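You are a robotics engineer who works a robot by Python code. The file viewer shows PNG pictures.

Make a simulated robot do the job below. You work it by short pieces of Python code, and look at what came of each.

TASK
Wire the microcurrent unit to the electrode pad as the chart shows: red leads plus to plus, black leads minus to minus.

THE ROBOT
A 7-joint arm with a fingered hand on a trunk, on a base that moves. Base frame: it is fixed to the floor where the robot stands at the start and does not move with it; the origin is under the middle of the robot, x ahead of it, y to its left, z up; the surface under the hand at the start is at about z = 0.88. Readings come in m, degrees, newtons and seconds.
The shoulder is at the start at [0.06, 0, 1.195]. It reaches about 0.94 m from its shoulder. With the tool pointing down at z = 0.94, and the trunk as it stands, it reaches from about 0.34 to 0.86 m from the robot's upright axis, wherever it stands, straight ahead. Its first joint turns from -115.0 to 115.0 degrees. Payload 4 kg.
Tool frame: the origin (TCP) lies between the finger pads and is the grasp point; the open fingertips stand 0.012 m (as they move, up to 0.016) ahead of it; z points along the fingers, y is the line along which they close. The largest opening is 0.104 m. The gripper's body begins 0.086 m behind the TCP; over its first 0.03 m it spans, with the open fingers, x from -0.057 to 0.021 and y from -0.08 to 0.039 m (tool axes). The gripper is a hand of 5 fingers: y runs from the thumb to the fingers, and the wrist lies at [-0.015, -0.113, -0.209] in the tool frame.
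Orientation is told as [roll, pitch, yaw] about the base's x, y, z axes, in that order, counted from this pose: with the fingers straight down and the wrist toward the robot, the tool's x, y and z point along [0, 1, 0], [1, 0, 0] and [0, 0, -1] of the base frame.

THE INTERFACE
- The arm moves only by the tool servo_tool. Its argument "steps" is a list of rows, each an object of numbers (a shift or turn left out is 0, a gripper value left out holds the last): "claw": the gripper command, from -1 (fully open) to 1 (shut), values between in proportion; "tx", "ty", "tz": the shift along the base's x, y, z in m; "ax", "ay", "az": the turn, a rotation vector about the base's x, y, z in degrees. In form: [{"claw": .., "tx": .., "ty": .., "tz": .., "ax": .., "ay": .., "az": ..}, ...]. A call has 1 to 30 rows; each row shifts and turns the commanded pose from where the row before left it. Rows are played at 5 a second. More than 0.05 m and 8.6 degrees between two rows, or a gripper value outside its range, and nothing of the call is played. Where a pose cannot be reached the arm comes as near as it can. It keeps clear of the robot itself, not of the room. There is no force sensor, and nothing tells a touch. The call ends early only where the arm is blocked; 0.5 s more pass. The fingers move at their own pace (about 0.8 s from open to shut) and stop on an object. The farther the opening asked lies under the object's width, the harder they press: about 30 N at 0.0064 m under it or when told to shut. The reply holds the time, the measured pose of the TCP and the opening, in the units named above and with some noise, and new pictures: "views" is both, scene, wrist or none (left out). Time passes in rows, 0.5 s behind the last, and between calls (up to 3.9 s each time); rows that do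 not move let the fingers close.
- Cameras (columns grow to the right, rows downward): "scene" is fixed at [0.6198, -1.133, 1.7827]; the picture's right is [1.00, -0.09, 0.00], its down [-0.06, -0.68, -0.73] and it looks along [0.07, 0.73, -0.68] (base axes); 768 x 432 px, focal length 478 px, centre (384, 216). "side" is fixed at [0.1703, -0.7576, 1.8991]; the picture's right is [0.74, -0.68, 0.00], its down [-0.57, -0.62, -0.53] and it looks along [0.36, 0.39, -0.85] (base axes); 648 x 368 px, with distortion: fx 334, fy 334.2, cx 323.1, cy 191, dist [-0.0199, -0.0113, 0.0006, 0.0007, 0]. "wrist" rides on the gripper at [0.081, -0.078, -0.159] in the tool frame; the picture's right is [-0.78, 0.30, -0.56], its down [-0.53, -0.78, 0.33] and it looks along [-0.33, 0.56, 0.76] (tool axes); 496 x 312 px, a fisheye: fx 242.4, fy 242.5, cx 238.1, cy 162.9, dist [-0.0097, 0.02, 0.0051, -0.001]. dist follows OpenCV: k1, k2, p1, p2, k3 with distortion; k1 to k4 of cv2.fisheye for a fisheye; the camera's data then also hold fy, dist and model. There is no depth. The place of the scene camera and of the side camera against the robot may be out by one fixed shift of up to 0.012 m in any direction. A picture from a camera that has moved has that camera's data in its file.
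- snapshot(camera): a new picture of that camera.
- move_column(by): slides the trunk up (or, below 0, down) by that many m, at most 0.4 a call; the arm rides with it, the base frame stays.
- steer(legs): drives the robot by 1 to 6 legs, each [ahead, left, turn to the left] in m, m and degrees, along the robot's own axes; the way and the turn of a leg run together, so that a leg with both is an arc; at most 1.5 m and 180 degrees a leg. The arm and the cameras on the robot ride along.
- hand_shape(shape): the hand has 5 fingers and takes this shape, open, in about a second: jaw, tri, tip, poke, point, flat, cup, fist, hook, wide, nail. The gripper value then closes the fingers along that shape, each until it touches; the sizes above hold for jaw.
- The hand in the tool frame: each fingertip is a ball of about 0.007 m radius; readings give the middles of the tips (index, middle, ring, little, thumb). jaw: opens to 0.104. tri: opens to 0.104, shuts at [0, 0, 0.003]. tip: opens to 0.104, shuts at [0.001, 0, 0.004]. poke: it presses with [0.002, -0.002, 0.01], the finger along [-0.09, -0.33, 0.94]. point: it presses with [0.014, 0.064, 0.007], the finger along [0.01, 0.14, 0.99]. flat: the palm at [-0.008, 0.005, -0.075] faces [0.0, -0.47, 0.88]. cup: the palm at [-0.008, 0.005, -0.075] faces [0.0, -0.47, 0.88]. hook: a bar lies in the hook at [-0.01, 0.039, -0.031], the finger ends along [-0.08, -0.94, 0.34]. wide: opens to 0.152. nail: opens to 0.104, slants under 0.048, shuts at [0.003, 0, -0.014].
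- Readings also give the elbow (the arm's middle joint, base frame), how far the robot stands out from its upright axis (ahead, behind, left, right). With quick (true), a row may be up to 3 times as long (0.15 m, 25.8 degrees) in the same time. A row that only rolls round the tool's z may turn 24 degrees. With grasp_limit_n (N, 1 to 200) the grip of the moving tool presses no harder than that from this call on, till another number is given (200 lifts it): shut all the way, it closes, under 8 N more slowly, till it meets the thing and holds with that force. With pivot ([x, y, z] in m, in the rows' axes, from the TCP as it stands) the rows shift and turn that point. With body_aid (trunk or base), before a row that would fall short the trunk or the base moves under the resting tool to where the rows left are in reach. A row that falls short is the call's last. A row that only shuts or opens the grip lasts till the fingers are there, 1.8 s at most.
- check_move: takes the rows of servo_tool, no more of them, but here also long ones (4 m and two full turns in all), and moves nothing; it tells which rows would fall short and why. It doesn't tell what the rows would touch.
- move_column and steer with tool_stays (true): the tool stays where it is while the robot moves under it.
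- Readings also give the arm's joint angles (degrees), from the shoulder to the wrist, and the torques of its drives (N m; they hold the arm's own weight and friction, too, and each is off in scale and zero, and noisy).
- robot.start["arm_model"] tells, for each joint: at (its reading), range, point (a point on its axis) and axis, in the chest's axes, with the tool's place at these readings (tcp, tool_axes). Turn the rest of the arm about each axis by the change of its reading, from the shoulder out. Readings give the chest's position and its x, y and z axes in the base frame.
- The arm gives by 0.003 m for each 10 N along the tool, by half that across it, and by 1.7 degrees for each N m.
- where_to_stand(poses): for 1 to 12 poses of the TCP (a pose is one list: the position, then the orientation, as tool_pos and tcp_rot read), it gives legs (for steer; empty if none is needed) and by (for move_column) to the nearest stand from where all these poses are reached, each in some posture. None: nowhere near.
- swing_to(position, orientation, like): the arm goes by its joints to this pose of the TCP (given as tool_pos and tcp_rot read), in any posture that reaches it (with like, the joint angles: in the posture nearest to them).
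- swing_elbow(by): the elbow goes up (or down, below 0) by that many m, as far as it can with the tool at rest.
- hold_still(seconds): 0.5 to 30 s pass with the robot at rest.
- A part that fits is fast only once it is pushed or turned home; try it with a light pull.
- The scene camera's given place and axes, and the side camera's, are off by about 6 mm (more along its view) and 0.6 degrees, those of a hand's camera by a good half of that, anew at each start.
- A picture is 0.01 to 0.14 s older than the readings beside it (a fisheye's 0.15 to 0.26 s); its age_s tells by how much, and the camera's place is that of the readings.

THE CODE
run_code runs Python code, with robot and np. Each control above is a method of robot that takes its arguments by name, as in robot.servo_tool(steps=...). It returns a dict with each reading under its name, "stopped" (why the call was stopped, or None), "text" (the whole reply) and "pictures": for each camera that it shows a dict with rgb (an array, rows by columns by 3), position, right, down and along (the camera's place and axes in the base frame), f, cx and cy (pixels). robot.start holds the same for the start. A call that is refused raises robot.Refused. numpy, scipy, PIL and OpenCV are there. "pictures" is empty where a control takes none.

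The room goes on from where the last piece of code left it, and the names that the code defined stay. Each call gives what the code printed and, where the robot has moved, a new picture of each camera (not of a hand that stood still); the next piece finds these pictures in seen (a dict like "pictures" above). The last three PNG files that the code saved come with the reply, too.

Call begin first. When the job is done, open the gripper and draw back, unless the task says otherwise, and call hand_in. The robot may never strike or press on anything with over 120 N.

Request:
begin()

```text
The code runs in /workdir/runs/start0.
time: 0.0
tool_pos: [0.4687, -0.0985, 1.3045]
tcp_rot: [0.1, 0.0, 0.0]
opening: 0.1034
shape: jaw
fingertips: [[0.0058, 0.0583, 0.0031], [-0.0115, 0.059, 0.0035], [-0.0282, 0.0592, -0.0011], [-0.0423, 0.0573, -0.0185], [0.0002, -0.0586, 0.0019]]
joint angles: [14.8, -5.3, -5.8, 100.0, 15.3, 51.1, -26.8]
joint torques: [0.17, -6.76, 0.85, -8.92, 0.29, -0.89, -0.08]
elbow: [0.0308, 0.0083, 1.5429]
trunk travel left (down, up): [-0.775, 0.215]
robot x, y, heading: [0.0017, 0.0011, 0.0]
stands out: [0.546, 0.276, 0.276, 0.276]
chest position: [0.0007, 0.0002, 1.1942]
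chest axes: [[1.0, 0.0, -0.0006], [0.0, 1.0, -0.0004], [0.0006, 0.0004, 1.0]]
at 0 s; pictures: scene, wrist, side
```

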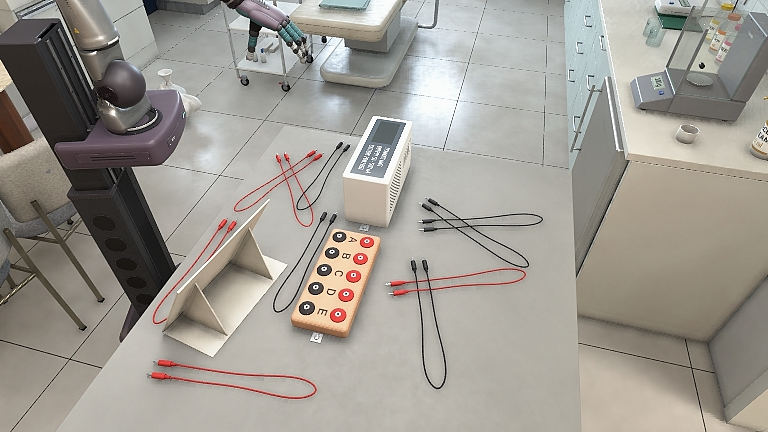

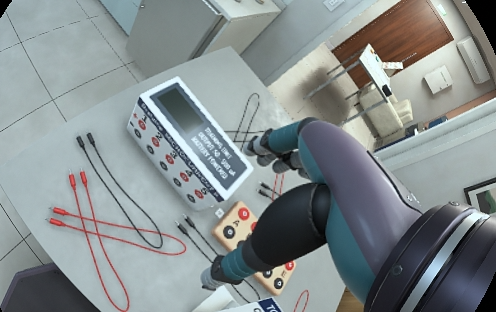

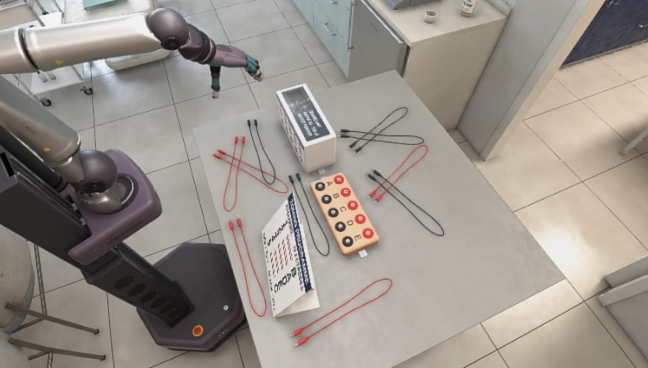

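```python
from PIL import Image
import cv2, json
s=robot.start
print(s.keys())
print(s['arm_model'])
for k,p in s['pictures'].items():
    print(k,{a:(b if a!='rgb' else b.shape) for a,b in p.items()})
def up(p,box=None,k=3,name='a.png'):
    im=Image.fromarray(p['rgb'] if isinstance(p,dict) else p)
    if box: im=im.crop(box)
    im=im.resize((int(im.width*k),int(im.height*k)),Image.LANCZOS); im.save(name)
up(s['pictures']['scene'],(130,100,570,420),3,'a.png')
up(s['pictures']['side'],(190,70,470,360),4,'b.png')
up(s['pictures']['wrist'],None,3,'c.png')
```

```text
dict_keys(['stopped', 'text', 'time', 'tool_pos', 'tcp_rot', 'opening', 'shape', 'fingertips', 'joint angles', 'joint torques', 'elbow', 'trunk travel left (down, up)', 'robot x, y, heading', 'stands out', 'chest position', 'chest axes', 'pictures', 'arm_model'])
{'at': [14.85, -5.25, -5.83, 100.01, 15.26, 51.11, -26.78], 'range': [[-112.0, 112.0], [-18.0, 155.0], [-147.0, 147.0], [2.0, 152.0], [-164.0, 164.0], [-115.0, 115.0], [-172.0, 172.0]], 'point': [[0.0593, -0.0004, -0.0999], [0.0593, -0.0005, 0.0001], [0.0499, 0.002, 0.1047], [0.0281, 0.0076, 0.3487], [0.1325, -0.0317, 0.3394], [0.3545, -0.1152, 0.3196], [0.3967, -0.1151, 0.2637]], 'axis': [[0.0006, 0.0004, -1.0], [0.2563, 0.9666, 0.0005], [-0.0891, 0.0231, 0.9958], [0.3527, 0.9357, 0.0099], [0.9328, -0.3508, -0.083], [0.3598, 0.8926, 0.2718], [0.6022, 0.0003, -0.7983]], 'slides': [False, False, False, False, False, False, False], 'tcp': [0.4681, -0.1001, 0.1105], 'tool_axes': [[0.0001, 1.0, 0.0004], [1.0, -0.0001, 0.0005], [0.0005, 0.0004, -1.0]]}
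scene {'position': array([ 0.6198, -1.133 ,  1.7827]), 'right': array([ 0.996 , -0.0891,  0.    ]), 'down': array([-0.0609, -0.6803, -0.7304]), 'along': array([ 0.0651,  0.7275, -0.6831]), 'f': 478.3, 'cx': 384.0, 'cy': 216.0, 'age_s': 0.104, 'rgb': (432, 768, 3)}
wrist {'position': array([ 0.3925, -0.017 ,  1.464 ]), 'right': array([ 0.2971, -0.776 ,  0.5565]), 'down': array([-0.7764, -0.5355, -0.3322]), 'along': array([ 0.5558, -0.3334, -0.7615]), 'f': 242.4, 'cx': 238.1, 'cy': 162.9, 'fy': 242.5, 'dist': array([-0.0097,  0.02  ,  0.0051, -0.001 ]), 'model': 'fisheye', 'age_s': 0.215, 'rgb': (312, 496, 3)}
side {'position': array([ 0.1703, -0.7576,  1.8991]), 'right': array([ 0.7368, -0.6761,  0.    ]), 'down': array([-0.573 , -0.6244, -0.5308]), 'along': array([ 0.3589,  0.3911, -0.8475]), 'f': 334.0, 'cx': 323.1, 'cy': 191.0, 'fy': 334.2, 'dist': array([-0.0199, -0.0113,  0.0006,  0.0007,  0.    ]), 'model': 'radial', 'age_s': 0.107, 'rgb': (368, 648, 3)}
at 0 s; pictures: a.png, b.png, c.png
```

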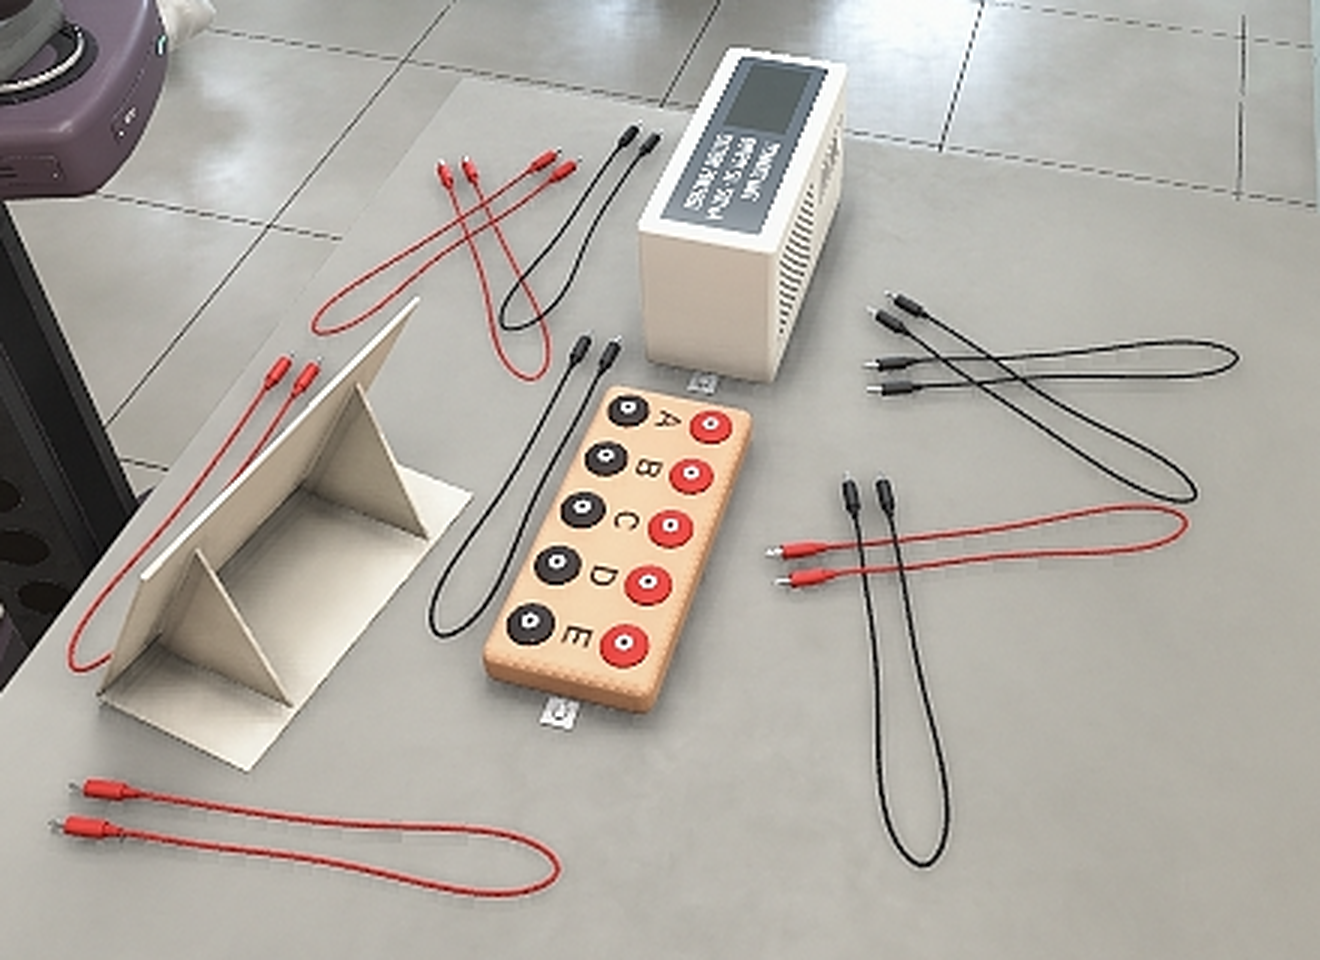

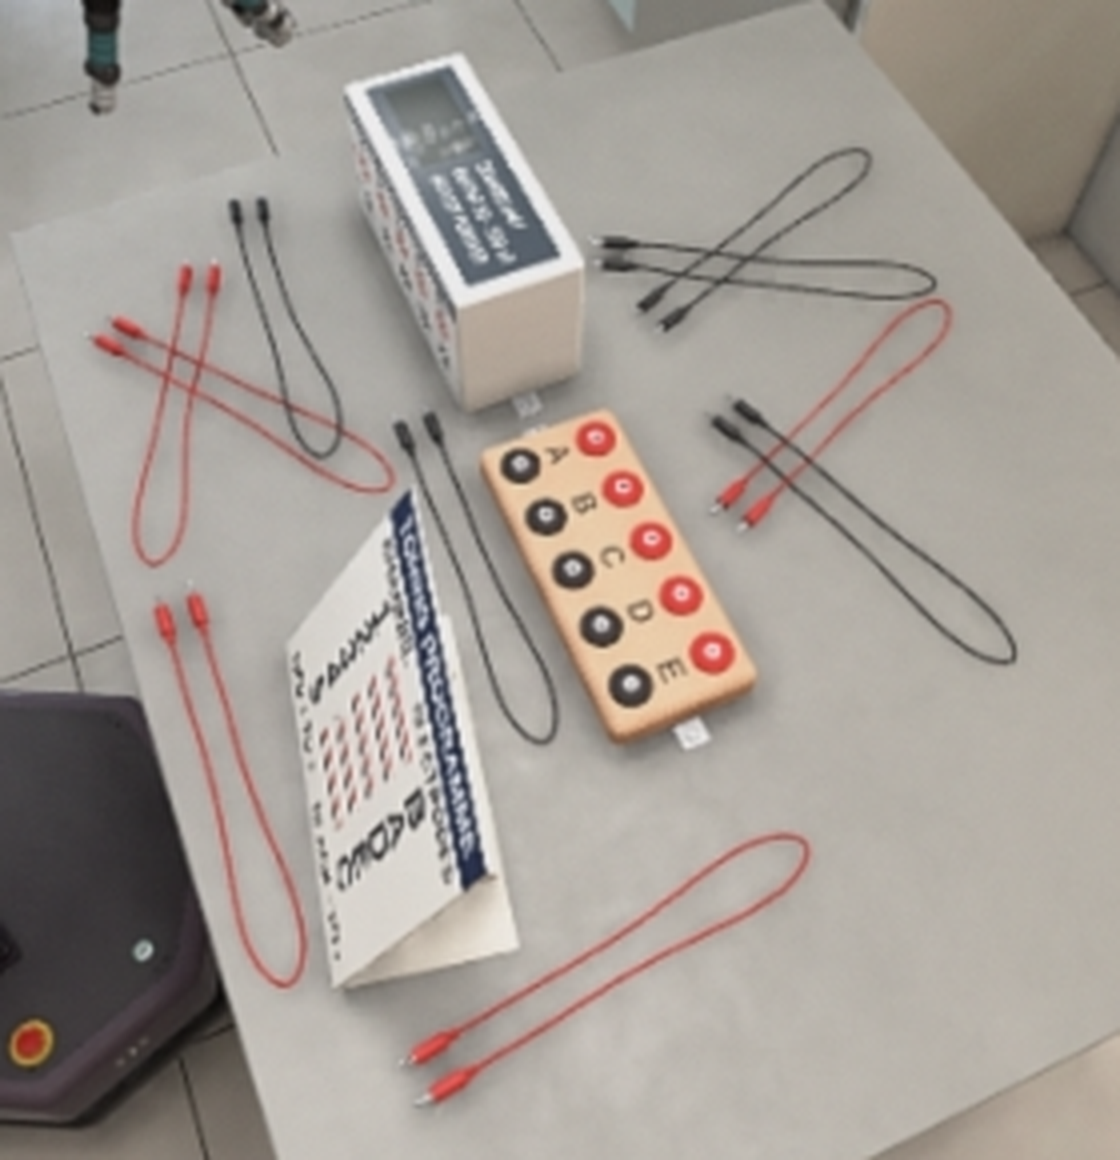

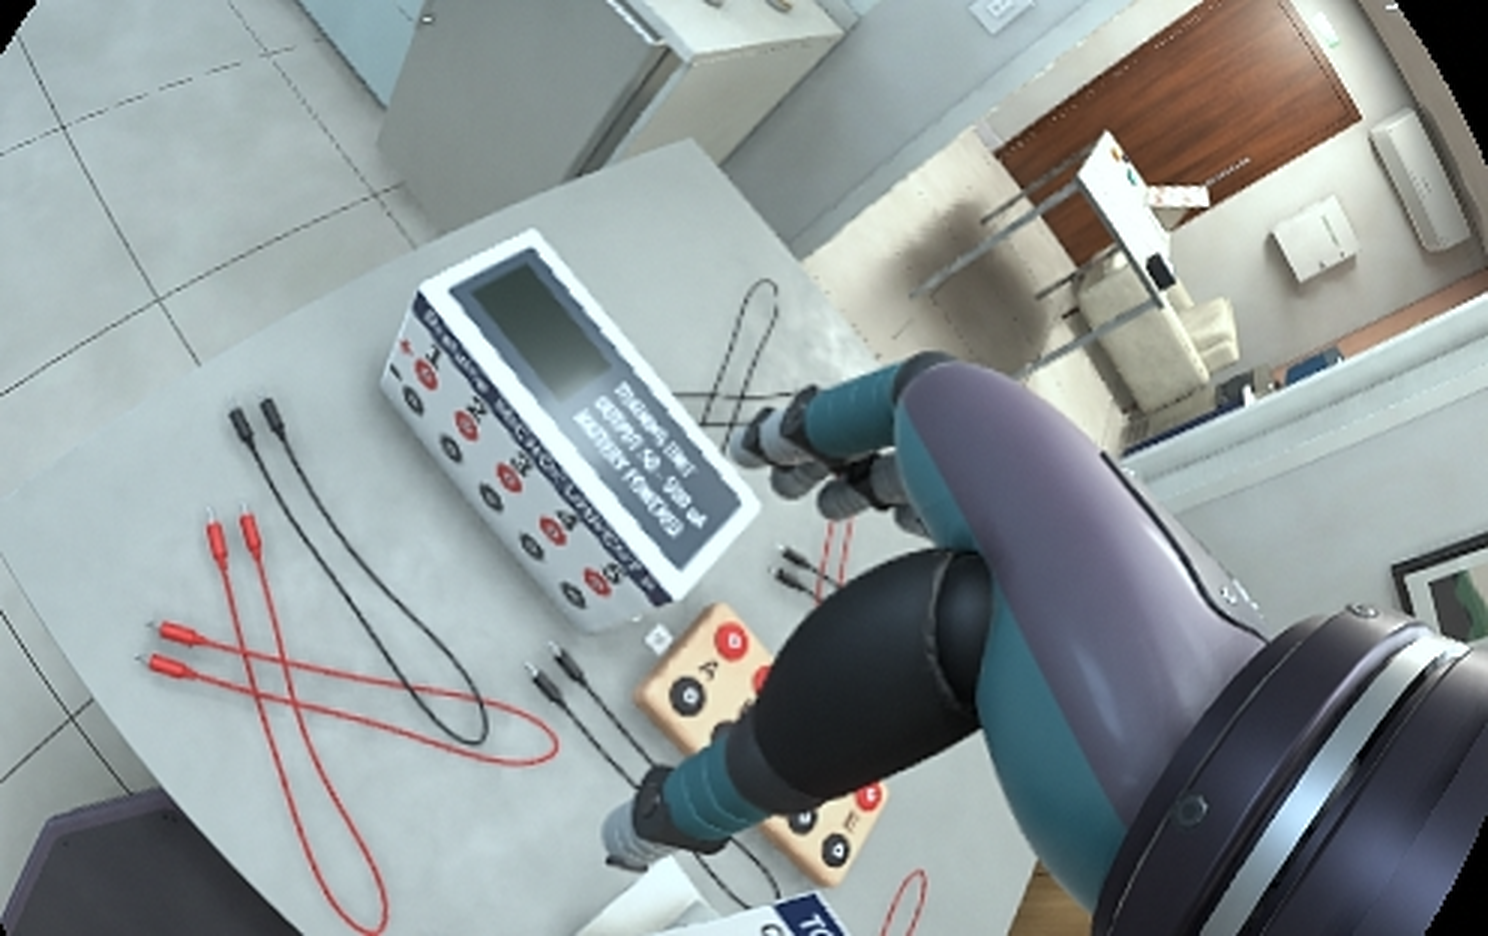

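```python
from scipy.spatial.transform import Rotation as Rot
import time, pickle
np.set_printoptions(precision=4,suppress=True,linewidth=150)
R0=np.array([[0,1,0],[1,0,0],[0,0,-1.]]).T
def rpy2R(r): return Rot.from_euler('xyz',r,degrees=True).as_matrix()@R0
def R2rpy(R): return Rot.from_matrix(R@R0.T).as_euler('xyz',degrees=True)
def camR(p): return np.array([p['right'],p['down'],p['along']]).T
def Kof(p): return np.array([[p['f'],0,p['cx']],[0,p.get('fy',p['f']),p['cy']],[0,0,1.]])
def proj(p,X):
    X=np.atleast_2d(np.array(X,float)); c=(X-p['position'])@camR(p)
    m=p.get('model')
    if m=='fisheye':
        r=np.hypot(c[:,0],c[:,1]); th=np.arctan2(r,c[:,2]); k=p['dist']
        td=th*(1+k[0]*th**2+k[1]*th**4+k[2]*th**6+k[3]*th**8); s=td/np.maximum(r,1e-12)
        return np.c_[p['f']*c[:,0]*s+p['cx'],p['fy']*c[:,1]*s+p['cy']]
    d=p['dist'] if m=='radial' else np.zeros(5)
    return cv2.projectPoints(c,np.zeros(3),np.zeros(3),Kof(p),np.array(d,float))[0].reshape(-1,2)
def ray(p,uv):
    uv=np.atleast_2d(np.array(uv,float)); m=p.get('model')
    if m=='fisheye':
        x=(uv[:,0]-p['cx'])/p['f']; y=(uv[:,1]-p['cy'])/p['fy']; td=np.hypot(x,y); th=td.copy(); k=p['dist']
        for i in range(20): th=td/(1+k[0]*th**2+k[1]*th**4+k[2]*th**6+k[3]*th**8)
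        s=np.sin(th)/np.maximum(td,1e-12); c=np.c_[x*s,y*s,np.cos(th)]
    else:
        d=p['dist'] if m=='radial' else np.zeros(5)
        n=cv2.undistortPoints(uv.reshape(-1,1,2),Kof(p),np.array(d,float)).reshape(-1,2); c=np.c_[n,np.ones(len(n))]
    c=c/np.linalg.norm(c,axis=1)[:,None]
    return c@camR(p).T
def onz(p,uv,z):
    d=ray(p,uv); t=(z-p['position'][2])/d[:,2]; return p['position']+d*t[:,None]
def tri(obs):
    A=np.zeros((3,3)); b=np.zeros(3)
    for p,uv in obs:
        d=ray(p,uv)[0]; M=np.eye(3)-np.outer(d,d); A+=M; b+=M@p['position']
    X=np.linalg.solve(A,b)
    return X,[np.round(proj(p,X)[0]-uv,1).tolist() for p,uv in obs]
P0=s['pictures']
def A(u,v): return (130+(u+.5)/3-.5,100+(v+.5)/3-.5)
def B(u,v): return (190+(u+.5)/4-.5,70+(v+.5)/4-.5)
def C(u,v): return ((u+.5)/3-.5,(v+.5)/3-.5)
for n,a,b,c in [('Ar',(711,424),(596,437),(734,639)),('Ab',(628,408),(519,464),(689,694)),('Er',(624,642),(713,651),(870,795)),('Eb',(529,621),(631,685),(839,849)),
  ('plug',(630,136),(236,211),(239,424)),('plug2',(544,160),(186,279),(216,540)),('unit top corner',(641,226),(462,304),(678,598)),('unit top corner2',(728,47),(346,87),(418,287)),('unit top c3',(776,251),(583,262),(761,508))]:
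    print(n,tri([(P0['scene'],A(*a)),(P0['side'],B(*b)),(P0['wrist'],C(*c))]))
for n,a,b in [('chart top L',(417,298),(411,489)),('chart top R',(145,577),(470,890)),('chart bot R',(101,697),(335,987)),('plugnear',(85,826),(448,1085))]:
    print(n,tri([(P0['scene'],A(*a)),(P0['side'],B(*b))]))
for c in [(427,374),(467,425),(509,476),(553,529),(597,581),(412,400),(572,594)]:
    print(ray(P0['wrist'],C(*c)))
```

```text
Ar (array([ 0.6506, -0.316 ,  0.9377]), [[0.2, -0.8], [0.4, 0.4], [-0.4, 0.2]])
Ab (array([ 0.5833, -0.2913,  0.9374]), [[0.1, -0.7], [0.5, 0.3], [-0.5, 0.3]])
Er (array([ 0.5758, -0.5242,  0.937 ]), [[0.3, -0.7], [-0.0, 0.7], [0.0, -0.3]])
Eb (array([ 0.5093, -0.5007,  0.9376]), [[0.7, -0.7], [0.2, 0.3], [-0.2, 0.5]])
plug (array([0.59  , 0.1395, 0.909 ]), [[-0.6, 0.0], [0.6, 0.2], [-0.5, -0.7]])
plug2 (array([0.5016, 0.099 , 0.9119]), [[-0.4, 0.2], [0.5, -0.2], [-0.6, 0.0]])
unit top corner (array([ 0.6021, -0.1996,  1.0529]), [[-0.3, -0.0], [-0.1, 0.4], [0.3, -1.0]])
unit top corner2 (array([0.6914, 0.0638, 1.0562]), [[-0.7, 0.3], [0.3, 0.4], [0.0, -1.4]])
unit top c3 (array([ 0.7074, -0.237 ,  1.0515]), [[-1.3, -0.7], [0.8, 1.1], [-0.3, -1.6]])
chart top L (array([ 0.4414, -0.3344,  1.1038]), [[0.1, 0.1], [-0.1, 0.0]])
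chart top R (array([ 0.2935, -0.5661,  1.0892]), [[-1.7, 1.8], [-0.0, -1.8]])
chart bot R (array([ 0.2009, -0.513 ,  0.9003]), [[0.5, -0.3], [-0.1, 0.4]])
plugnear (array([ 0.2179, -0.618 ,  0.9067]), [[0.6, -0.4], [-0.1, 0.5]])
[[ 0.5113  0.078  -0.8558]]
[[ 0.4897 -0.0064 -0.8718]]
[[ 0.4647 -0.0927 -0.8806]]
[[ 0.4338 -0.1816 -0.8825]]
[[ 0.3993 -0.2677 -0.8768]]
[[ 0.4766  0.0756 -0.8758]]
[[ 0.3711 -0.2481 -0.8948]]
at 0 s; pictures: none, as the robot has not moved
```

```python
Rc_tool=rpy2R(s['tcp_rot']).T@camR(P0['wrist']); pc_tool=rpy2R(s['tcp_rot']).T@(P0['wrist']['position']-np.array(s['tool_pos']))
print(Rc_tool,pc_tool)
class St: pass
S=St(); S.p=np.array(s['tool_pos']); S.R=rpy2R([0,0,0]); S.claw=-1; S.last=s
def rows_to(p0,R0_,p,R,step=0.04,astep=7.5,n=None,claw=None):
    d=np.array(p)-p0; rv=Rot.from_matrix(R@R0_.T).as_rotvec(degrees=True)
    if n is None: n=max(1,int(np.ceil(np.linalg.norm(d)/step-1e-9)),int(np.ceil(np.linalg.norm(rv)/astep-1e-9)))
    r=dict(tx=d[0]/n,ty=d[1]/n,tz=d[2]/n,ax=rv[0]/n,ay=rv[1]/n,az=rv[2]/n)
    r={k:float(v) for k,v in r.items()}
    if claw is not None: r['claw']=float(claw)
    return [dict(r) for i in range(n)]
def brief(r):
    print('t',r['time'],'pos',np.array(r['tool_pos']),'rot',r['tcp_rot'],'open',r['opening'],'q',r['joint angles'],'stop',r['stopped'])
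def chk(p,R):
    r=robot.check_move(steps=rows_to(S.p,S.R,p,R,n=10)); print(r['text']); return r
def lookpose(target,dist,R,uv=(150,150)):
    c=dict(P0['wrist']); c['position']=np.zeros(3); M=R@Rc_tool; c['right'],c['down'],c['along']=M.T
    d=ray(c,uv)[0]; return np.array(target)-dist*d-R@pc_tool, d
R=rpy2R([0,-20,-35]); p,d=lookpose([0.32,-0.42,1.0],0.36,R); print(p,d); chk(p,R)
R=rpy2R([0,-35,-20]); p,d=lookpose([0.64,-0.07,0.96],0.30,R); print(p,d); chk(p,R)
```

```text
[[-0.775  -0.5361 -0.3347]
 [ 0.2971 -0.7764  0.5558]
 [-0.5579  0.3313  0.7609]] [ 0.0818 -0.0762 -0.1594]
[ 0.1627 -0.4058  1.122 ] [ 0.5936 -0.4264 -0.6824]
every row is in reach
fingertips at the last pose, as now bent (base frame): [[0.212, -0.433, 1.139], [0.203, -0.448, 1.139], [0.192, -0.461, 1.142], [0.177, -0.469, 1.159], [0.118, -0.375, 1.1]]
[ 0.5087 -0.1064  1.0142] [ 0.8264 -0.3101 -0.47  ]
would fall short: row 8, 9, 10 (row 8: joint 1, 2 at its end (1 is at the shoulder); short by 0.029 m and 4.0 degrees; another posture of the arm reaches the last pose; with body_aid the robot looks for a place from which the rows are in reach)
fingertips at the last pose, as now bent (base frame): [[0.557, -0.119, 1.046], [0.553, -0.135, 1.046], [0.545, -0.15, 1.049], [0.528, -0.16, 1.063], [0.465, -0.091, 0.98]]
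at 0 s; pictures: scene, wrist, side
```

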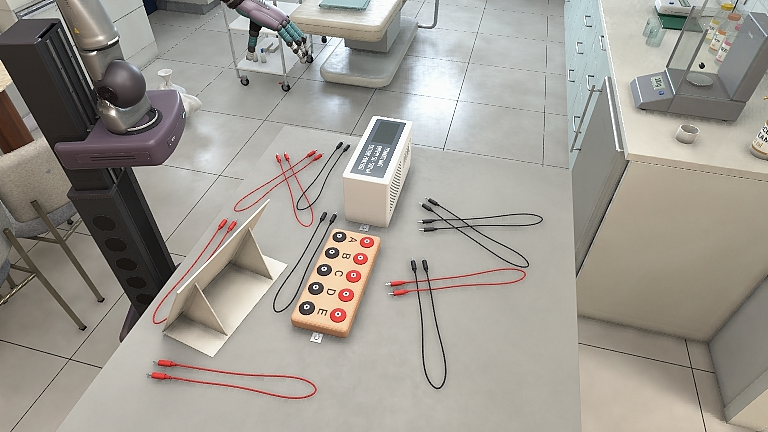

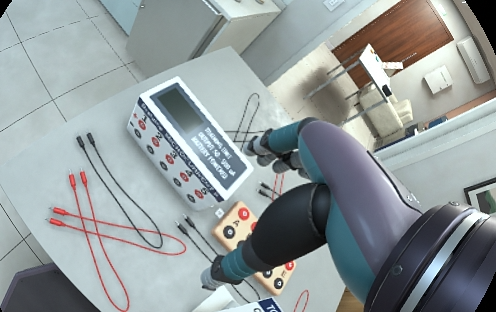

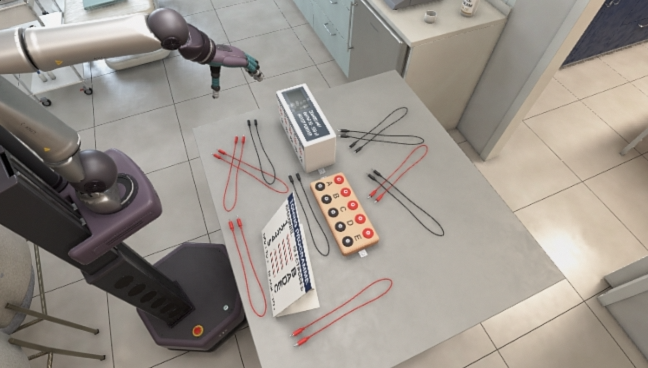

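```python
LOG=[]
def play(rows,views='none',**kw):
    r=None
    for i in range(0,len(rows),30):
        ch=rows[i:i+30]
        r=robot.servo_tool(steps=ch,views=views if i+30>=len(rows) else 'none',**kw) if views!='none' else robot.servo_tool(steps=ch,**kw)
        S.last=r
        for w in ch:
            S.p=S.p+np.array([w.get('tx',0),w.get('ty',0),w.get('tz',0)])
            S.R=Rot.from_rotvec([w.get('ax',0),w.get('ay',0),w.get('az',0)],degrees=True).as_matrix()@S.R
            if 'claw' in w: S.claw=w['claw']
        if r['stopped']:
            print('STOPPED',r['text']); raise RuntimeError('stopped')
    return r
def go(p,R=None,step=0.04,astep=7.5,claw=None,n=None,**kw):
    if R is None: R=S.R
    return play(rows_to(S.p,S.R,np.array(p,float),R,step,astep,n,claw),**kw)
R=rpy2R([0,-15,-35])
r=go([0.20,-0.38,1.20],R); print(r['text'])
w=robot.snapshot(camera='wrist'); print(w.keys(), w['text']); W1=w['pictures']['wrist']; up(W1,None,3,'a.png')
```

```text
time: 2.9
tool_pos: [0.1994, -0.3832, 1.1983]
tcp_rot: [0.1, -15.1, -34.8]
opening: 0.1034
shape: jaw
fingertips: [[0.0058, 0.0583, 0.0031], [-0.0115, 0.059, 0.0035], [-0.0282, 0.0592, -0.0011], [-0.0423, 0.0573, -0.0185], [0.0002, -0.0586, 0.0019]]
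joint angles: [19.0, -0.9, -71.2, 120.1, 63.5, 45.7, -96.8]
joint torques: [-0.29, -3.0, 0.91, -7.63, 0.69, -0.03, 0.0]
elbow: [0.055, 0.0032, 1.5443]
joints allow a turn about the tool's z of: [30.0, -110.0]
trunk travel left (down, up): [-0.775, 0.215]
robot x, y, heading: [0.0017, 0.0011, 0.0]
stands out: [0.276, 0.276, 0.276, 0.457]
chest position: [0.0, -0.0005, 1.1958]
chest axes: [[1.0, 0.0, 0.0], [0.0, 1.0, 0.0], [0.0, 0.0, 1.0]]
dict_keys(['stopped', 'text', 'taken', 'pictures']) taken
at 3 s; pictures: scene, wrist, side, a.png
```

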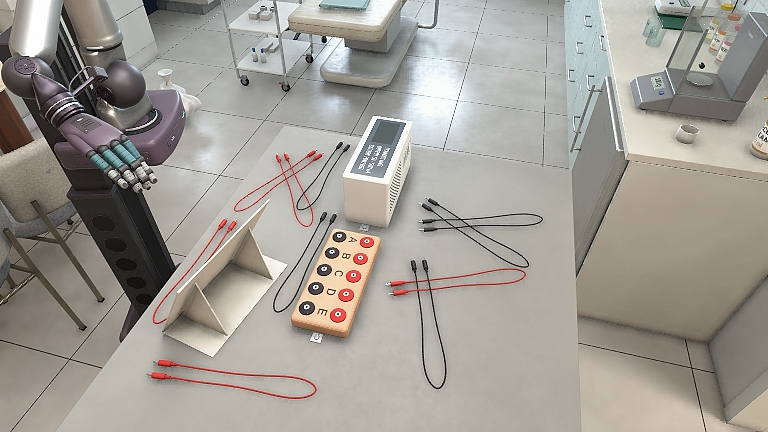

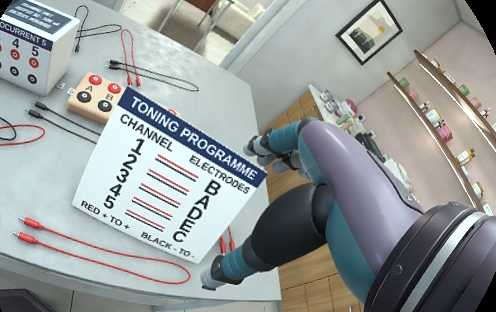

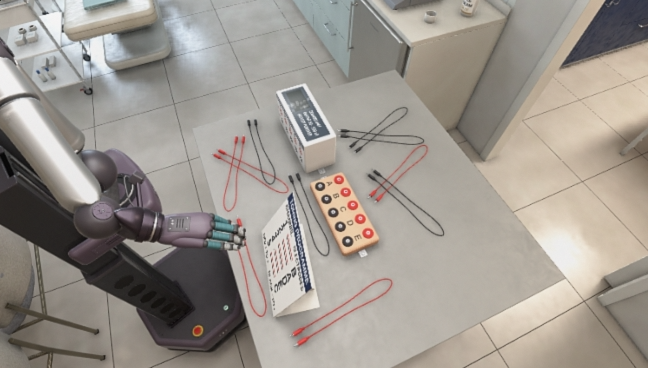

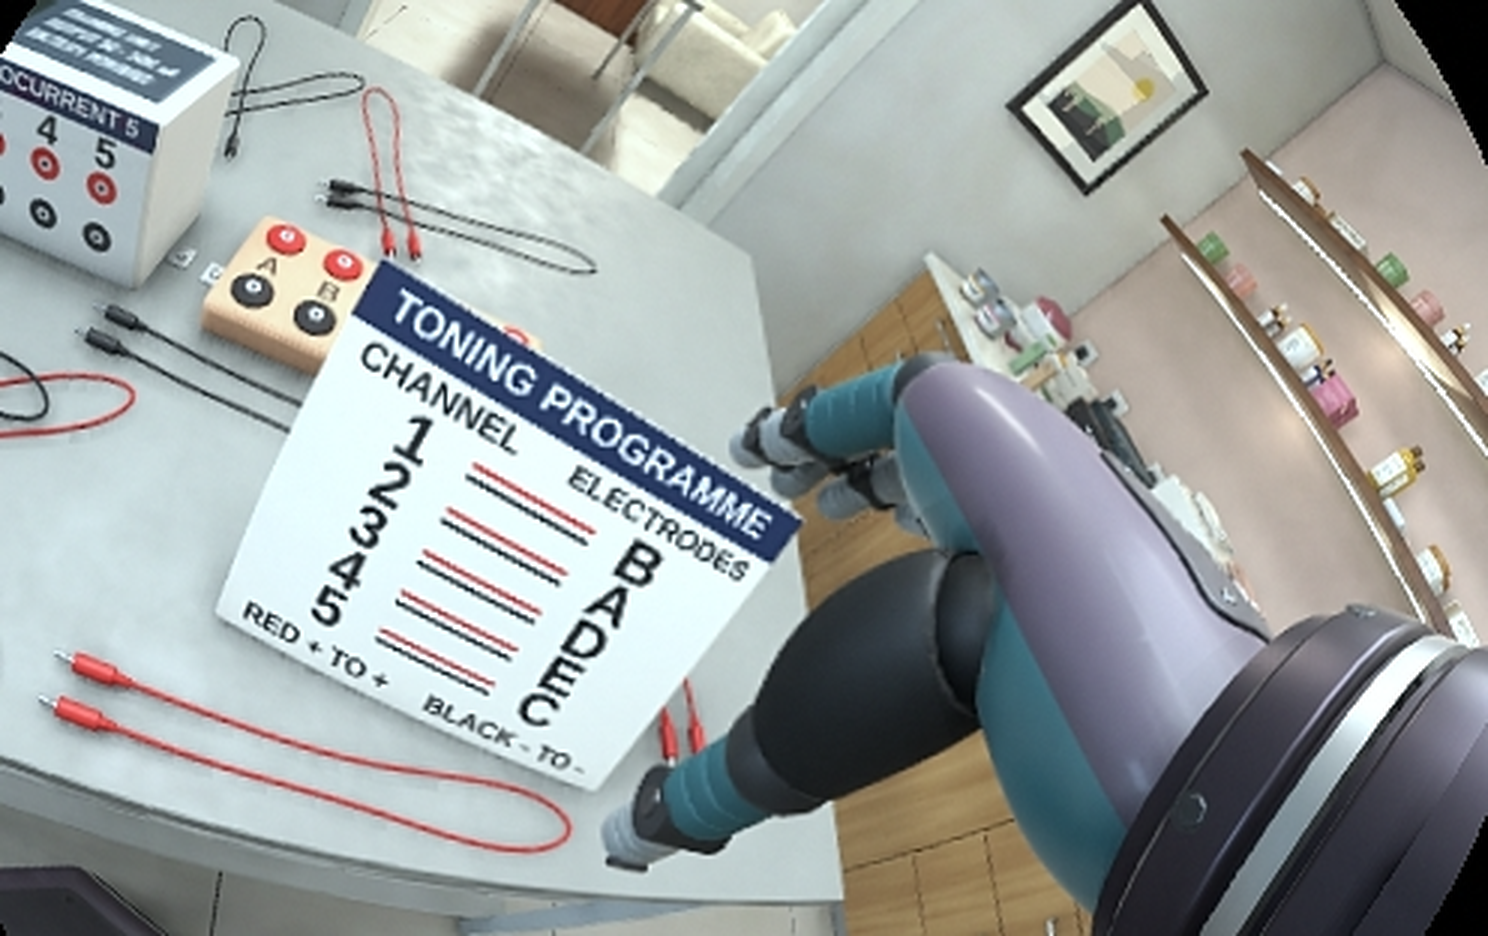

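```python
go([0.25,-0.36,1.28])
r=go([0.50,-0.45,1.28],rpy2R([0,0,-45])); brief(r)
SH={}
for sh in ['tri','tip','nail']:
    r=robot.hand_shape(shape=sh); print(sh,r['opening'],r['fingertips'])
    for c in [0.2,0.5,0.75,1.0]:
        r=play([dict(claw=c)]); print('  ',c,r['opening'],r['fingertips'])
        if c==0.75:
            SH[sh]=[robot.snapshot(camera=k)['pictures'][k] for k in ['wrist','scene','side']]
    play([dict(claw=-1)])
def crop_at(p,X,half,k):
    u,v=proj(p,X)[0]; u=int(round(u)); v=int(round(v))
    return Image.fromarray(p['rgb']).crop((u-half,v-half,u+half,v+half)).resize((int(2*half*k),int(2*half*k)),Image.LANCZOS)
def grid(ims,nc,name):
    w=max(i.width for i in ims); h=max(i.height for i in ims); nr=(len(ims)+nc-1)//nc
    G=Image.new('RGB',(w*nc,h*nr))
    for j,i in enumerate(ims): G.paste(i,((j%nc)*w,(j//nc)*h))
    G.save(name)
grid([crop_at(p,S.p+([0,0,0.04] if j else [0,0,0]),80 if j==0 else 60,3 if j==0 else 4) for sh in SH for j,p in enumerate(SH[sh])],3,'a.png')
```

```text
t 6.8 pos [ 0.5032 -0.4509  1.2798] rot [-0.3, 0.1, -45.0] open 0.1037 q [24.1, 32.9, -40.5, 63.5, 31.3, 54.6, -18.0] stop None
tri 0.102 [[0.0084, 0.0587, 0.003], [-0.0088, 0.0588, 0.0043], [-0.0249, -0.0068, -0.0524], [-0.0362, -0.0092, -0.0574], [0.0002, -0.0586, 0.0019]]
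   0.2 0.0413 [[0.0077, 0.027, 0.0042], [-0.0093, 0.0275, 0.0037], [-0.026, -0.0076, -0.0556], [-0.0359, -0.0084, -0.0619], [-0.0003, -0.0286, 0.0029]]
   0.5 0.0227 [[0.0083, 0.019, 0.0049], [-0.0089, 0.0193, 0.0039], [-0.0255, -0.0066, -0.0562], [-0.0359, -0.0084, -0.0619], [-0.0002, -0.0165, 0.0021]]
   0.75 0.012 [[0.0079, 0.0135, 0.0039], [-0.0093, 0.0134, 0.0039], [-0.0248, -0.0069, -0.0552], [-0.0366, -0.0076, -0.0607], [-0.0004, -0.0137, 0.0036]]
   1.0 0.0 [[0.0084, 0.0012, 0.0027], [-0.0103, -0.0068, -0.0019], [-0.0246, -0.0072, -0.0587], [-0.0354, -0.0074, -0.0646], [-0.0005, 0.0058, -0.0017]]
tip 0.0931 [[0.001, 0.0584, 0.0026], [-0.009, -0.0044, -0.0425], [-0.0253, -0.0088, -0.0549], [-0.0367, -0.0099, -0.0624], [0.0004, -0.0595, 0.0003]]
   0.2 0.0386 [[-0.0001, 0.0275, 0.0041], [-0.0082, -0.0036, -0.0477], [-0.0238, -0.0072, -0.0555], [-0.036, -0.0075, -0.062], [0.0001, -0.027, 0.0033]]
   0.5 0.0245 [[0.0006, 0.0197, 0.0041], [-0.0092, -0.0043, -0.0473], [-0.0244, -0.0072, -0.0559], [-0.036, -0.0075, -0.062], [0.0002, -0.0202, 0.003]]
   0.75 0.0122 [[0.0012, 0.0124, 0.0044], [-0.0089, -0.0032, -0.048], [-0.0244, -0.0072, -0.0559], [-0.036, -0.0075, -0.062], [0.0005, -0.0138, 0.0032]]
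   1.0 0.0 [[0.002, 0.0017, 0.0043], [-0.0091, -0.0041, -0.0511], [-0.025, -0.0073, -0.0591], [-0.036, -0.008, -0.0654], [-0.0031, -0.0035, 0.0029]]
nail 0.0973 [[0.0004, 0.0577, 0.0018], [-0.009, -0.0033, -0.0476], [-0.0245, -0.0064, -0.0549], [-0.0373, -0.0089, -0.0622], [0.0, -0.058, 0.0005]]
   0.2 0.0425 [[0.0007, 0.0288, -0.0128], [-0.009, -0.0033, -0.0476], [-0.0245, -0.0064, -0.0549], [-0.0373, -0.0089, -0.0622], [0.0012, -0.029, -0.0149]]
   0.5 0.0267 [[0.0023, 0.0208, -0.0139], [-0.009, -0.0033, -0.0476], [-0.0245, -0.0064, -0.0549], [-0.0373, -0.0089, -0.0622], [0.0024, -0.0204, -0.0145]]
   0.75 0.0132 [[0.0036, 0.0133, -0.0132], [-0.0081, -0.0033, -0.0475], [-0.0245, -0.0064, -0.0549], [-0.0373, -0.0089, -0.0622], [0.0026, -0.0137, -0.0154]]
   1.0 0.0 [[0.0056, 0.0024, -0.0134], [-0.0084, -0.0043, -0.0517], [-0.024, -0.0068, -0.0585], [-0.0365, -0.0079, -0.0654], [0.0017, -0.0068, -0.0159]]
at 42 s; pictures: scene, wrist, side, a.png
```

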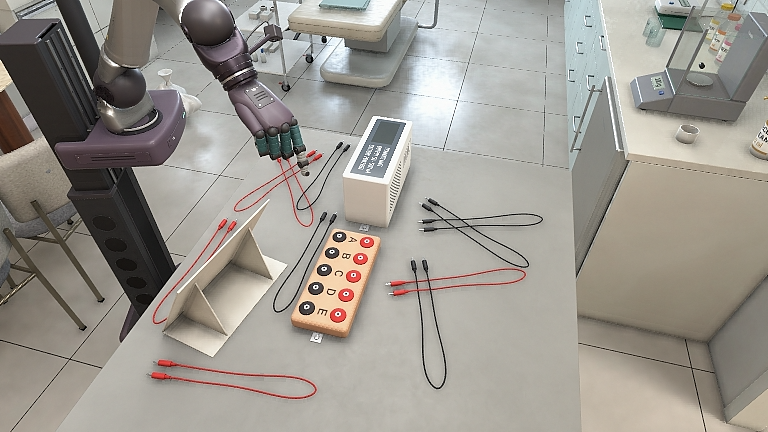

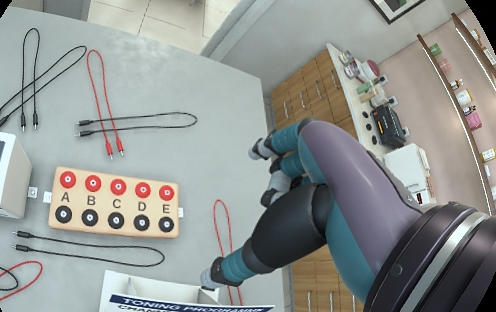

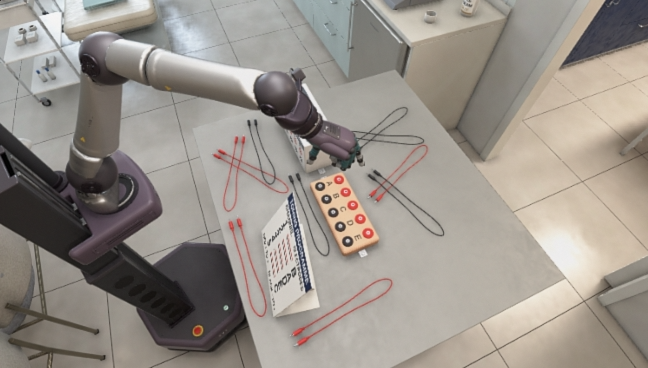

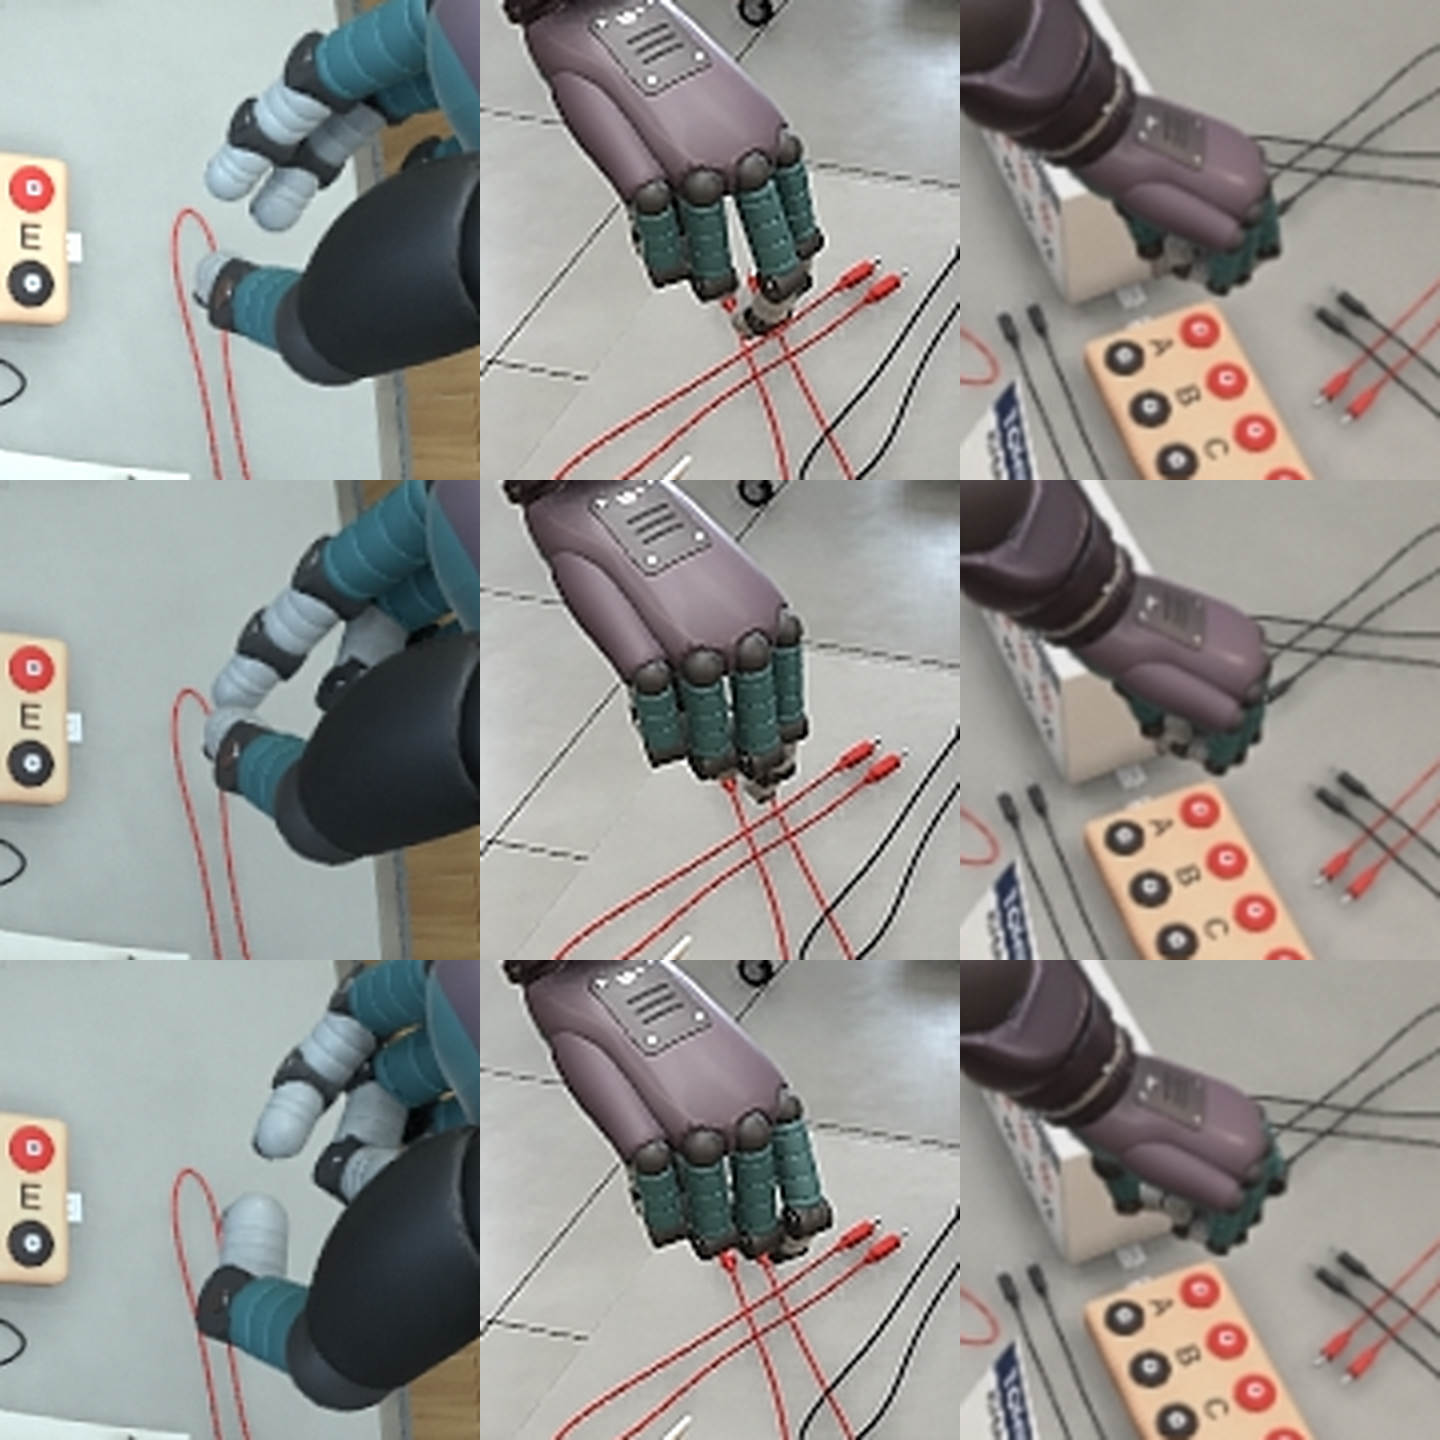

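```python
robot.hand_shape(shape='tip')
ims=[]
r=play([dict(claw=0.75)]); print(r['time'],r['opening'],r['fingertips'])
ps=[];rs=[];cs=[];qs=[]
for i in range(6):
    t0=time.time(); w=robot.snapshot(camera='wrist')['pictures']['wrist']; t1=time.time(); ims.append(crop_at(w,S.p,80,3)); cs.append(np.r_[w['position'],w['along']])
    r=robot.hold_still(seconds=0.5); print(r['time'],r['opening'],r['fingertips'][0],r['fingertips'][4],r['tool_pos'],r['tcp_rot'],r['joint angles'],round(t1-t0,2),round(time.time()-t1,2))
print(np.array(cs)); print(S.p)
grid(ims,3,'a.png')
```

```text
47.7 0.0115 [[0.0014, 0.0131, 0.0039], [-0.0083, -0.0034, -0.0473], [-0.0249, -0.0069, -0.0554], [-0.0372, -0.0078, -0.0616], [0.0005, -0.015, 0.0035]]
48.2 0.0111 [0.0004, 0.0127, 0.0039] [0.0005, -0.015, 0.0035] [0.5032, -0.4509, 1.2799] [-0.3, 0.1, -45.0] [24.1, 32.9, -40.5, 63.5, 31.3, 54.7, -18.0] 1.38 0.5
48.7 0.0111 [0.0004, 0.0127, 0.0039] [0.0005, -0.015, 0.0035] [0.5032, -0.4509, 1.28] [-0.3, 0.1, -45.0] [24.1, 32.9, -40.5, 63.5, 31.3, 54.6, -18.0] 1.41 0.56
49.2 0.0111 [0.0004, 0.0127, 0.0039] [0.0005, -0.015, 0.0035] [0.5032, -0.4509, 1.2799] [-0.3, 0.1, -45.0] [24.1, 32.9, -40.5, 63.5, 31.3, 54.7, -18.0] 1.41 0.46
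49.7 0.0111 [0.0004, 0.0127, 0.0039] [0.0005, -0.015, 0.0035] [0.5032, -0.4509, 1.2799] [-0.3, 0.1, -45.0] [24.1, 32.9, -40.5, 63.5, 31.3, 54.6, -18.0] 1.23 0.56
50.2 0.0111 [0.0004, 0.0127, 0.0039] [0.0005, -0.015, 0.0035] [0.5032, -0.4509, 1.2799] [-0.3, 0.1, -45.0] [24.1, 32.9, -40.5, 63.5, 31.3, 54.7, -18.0] 1.35 0.56
50.7 0.0111 [0.0004, 0.0127, 0.0039] [0.0005, -0.015, 0.0035] [0.5032, -0.4509, 1.2799] [-0.3, 0.1, -45.0] [24.1, 32.9, -40.5, 63.5, 31.3, 54.6, -18.0] 1.29 0.52
[[ 0.5057 -0.3369  1.4395  0.1521 -0.6291 -0.7623]
 [ 0.5057 -0.3369  1.4395  0.152  -0.6291 -0.7623]
 [ 0.5057 -0.3368  1.4395  0.1521 -0.6291 -0.7623]
 [ 0.5057 -0.3369  1.4395  0.1521 -0.6291 -0.7623]
 [ 0.5057 -0.3369  1.4395  0.1521 -0.6291 -0.7623]
 [ 0.5057 -0.3368  1.4395  0.1521 -0.6291 -0.7623]]
[ 0.5  -0.45  1.28]
at 51 s; pictures: scene, wrist, side, a.png
```

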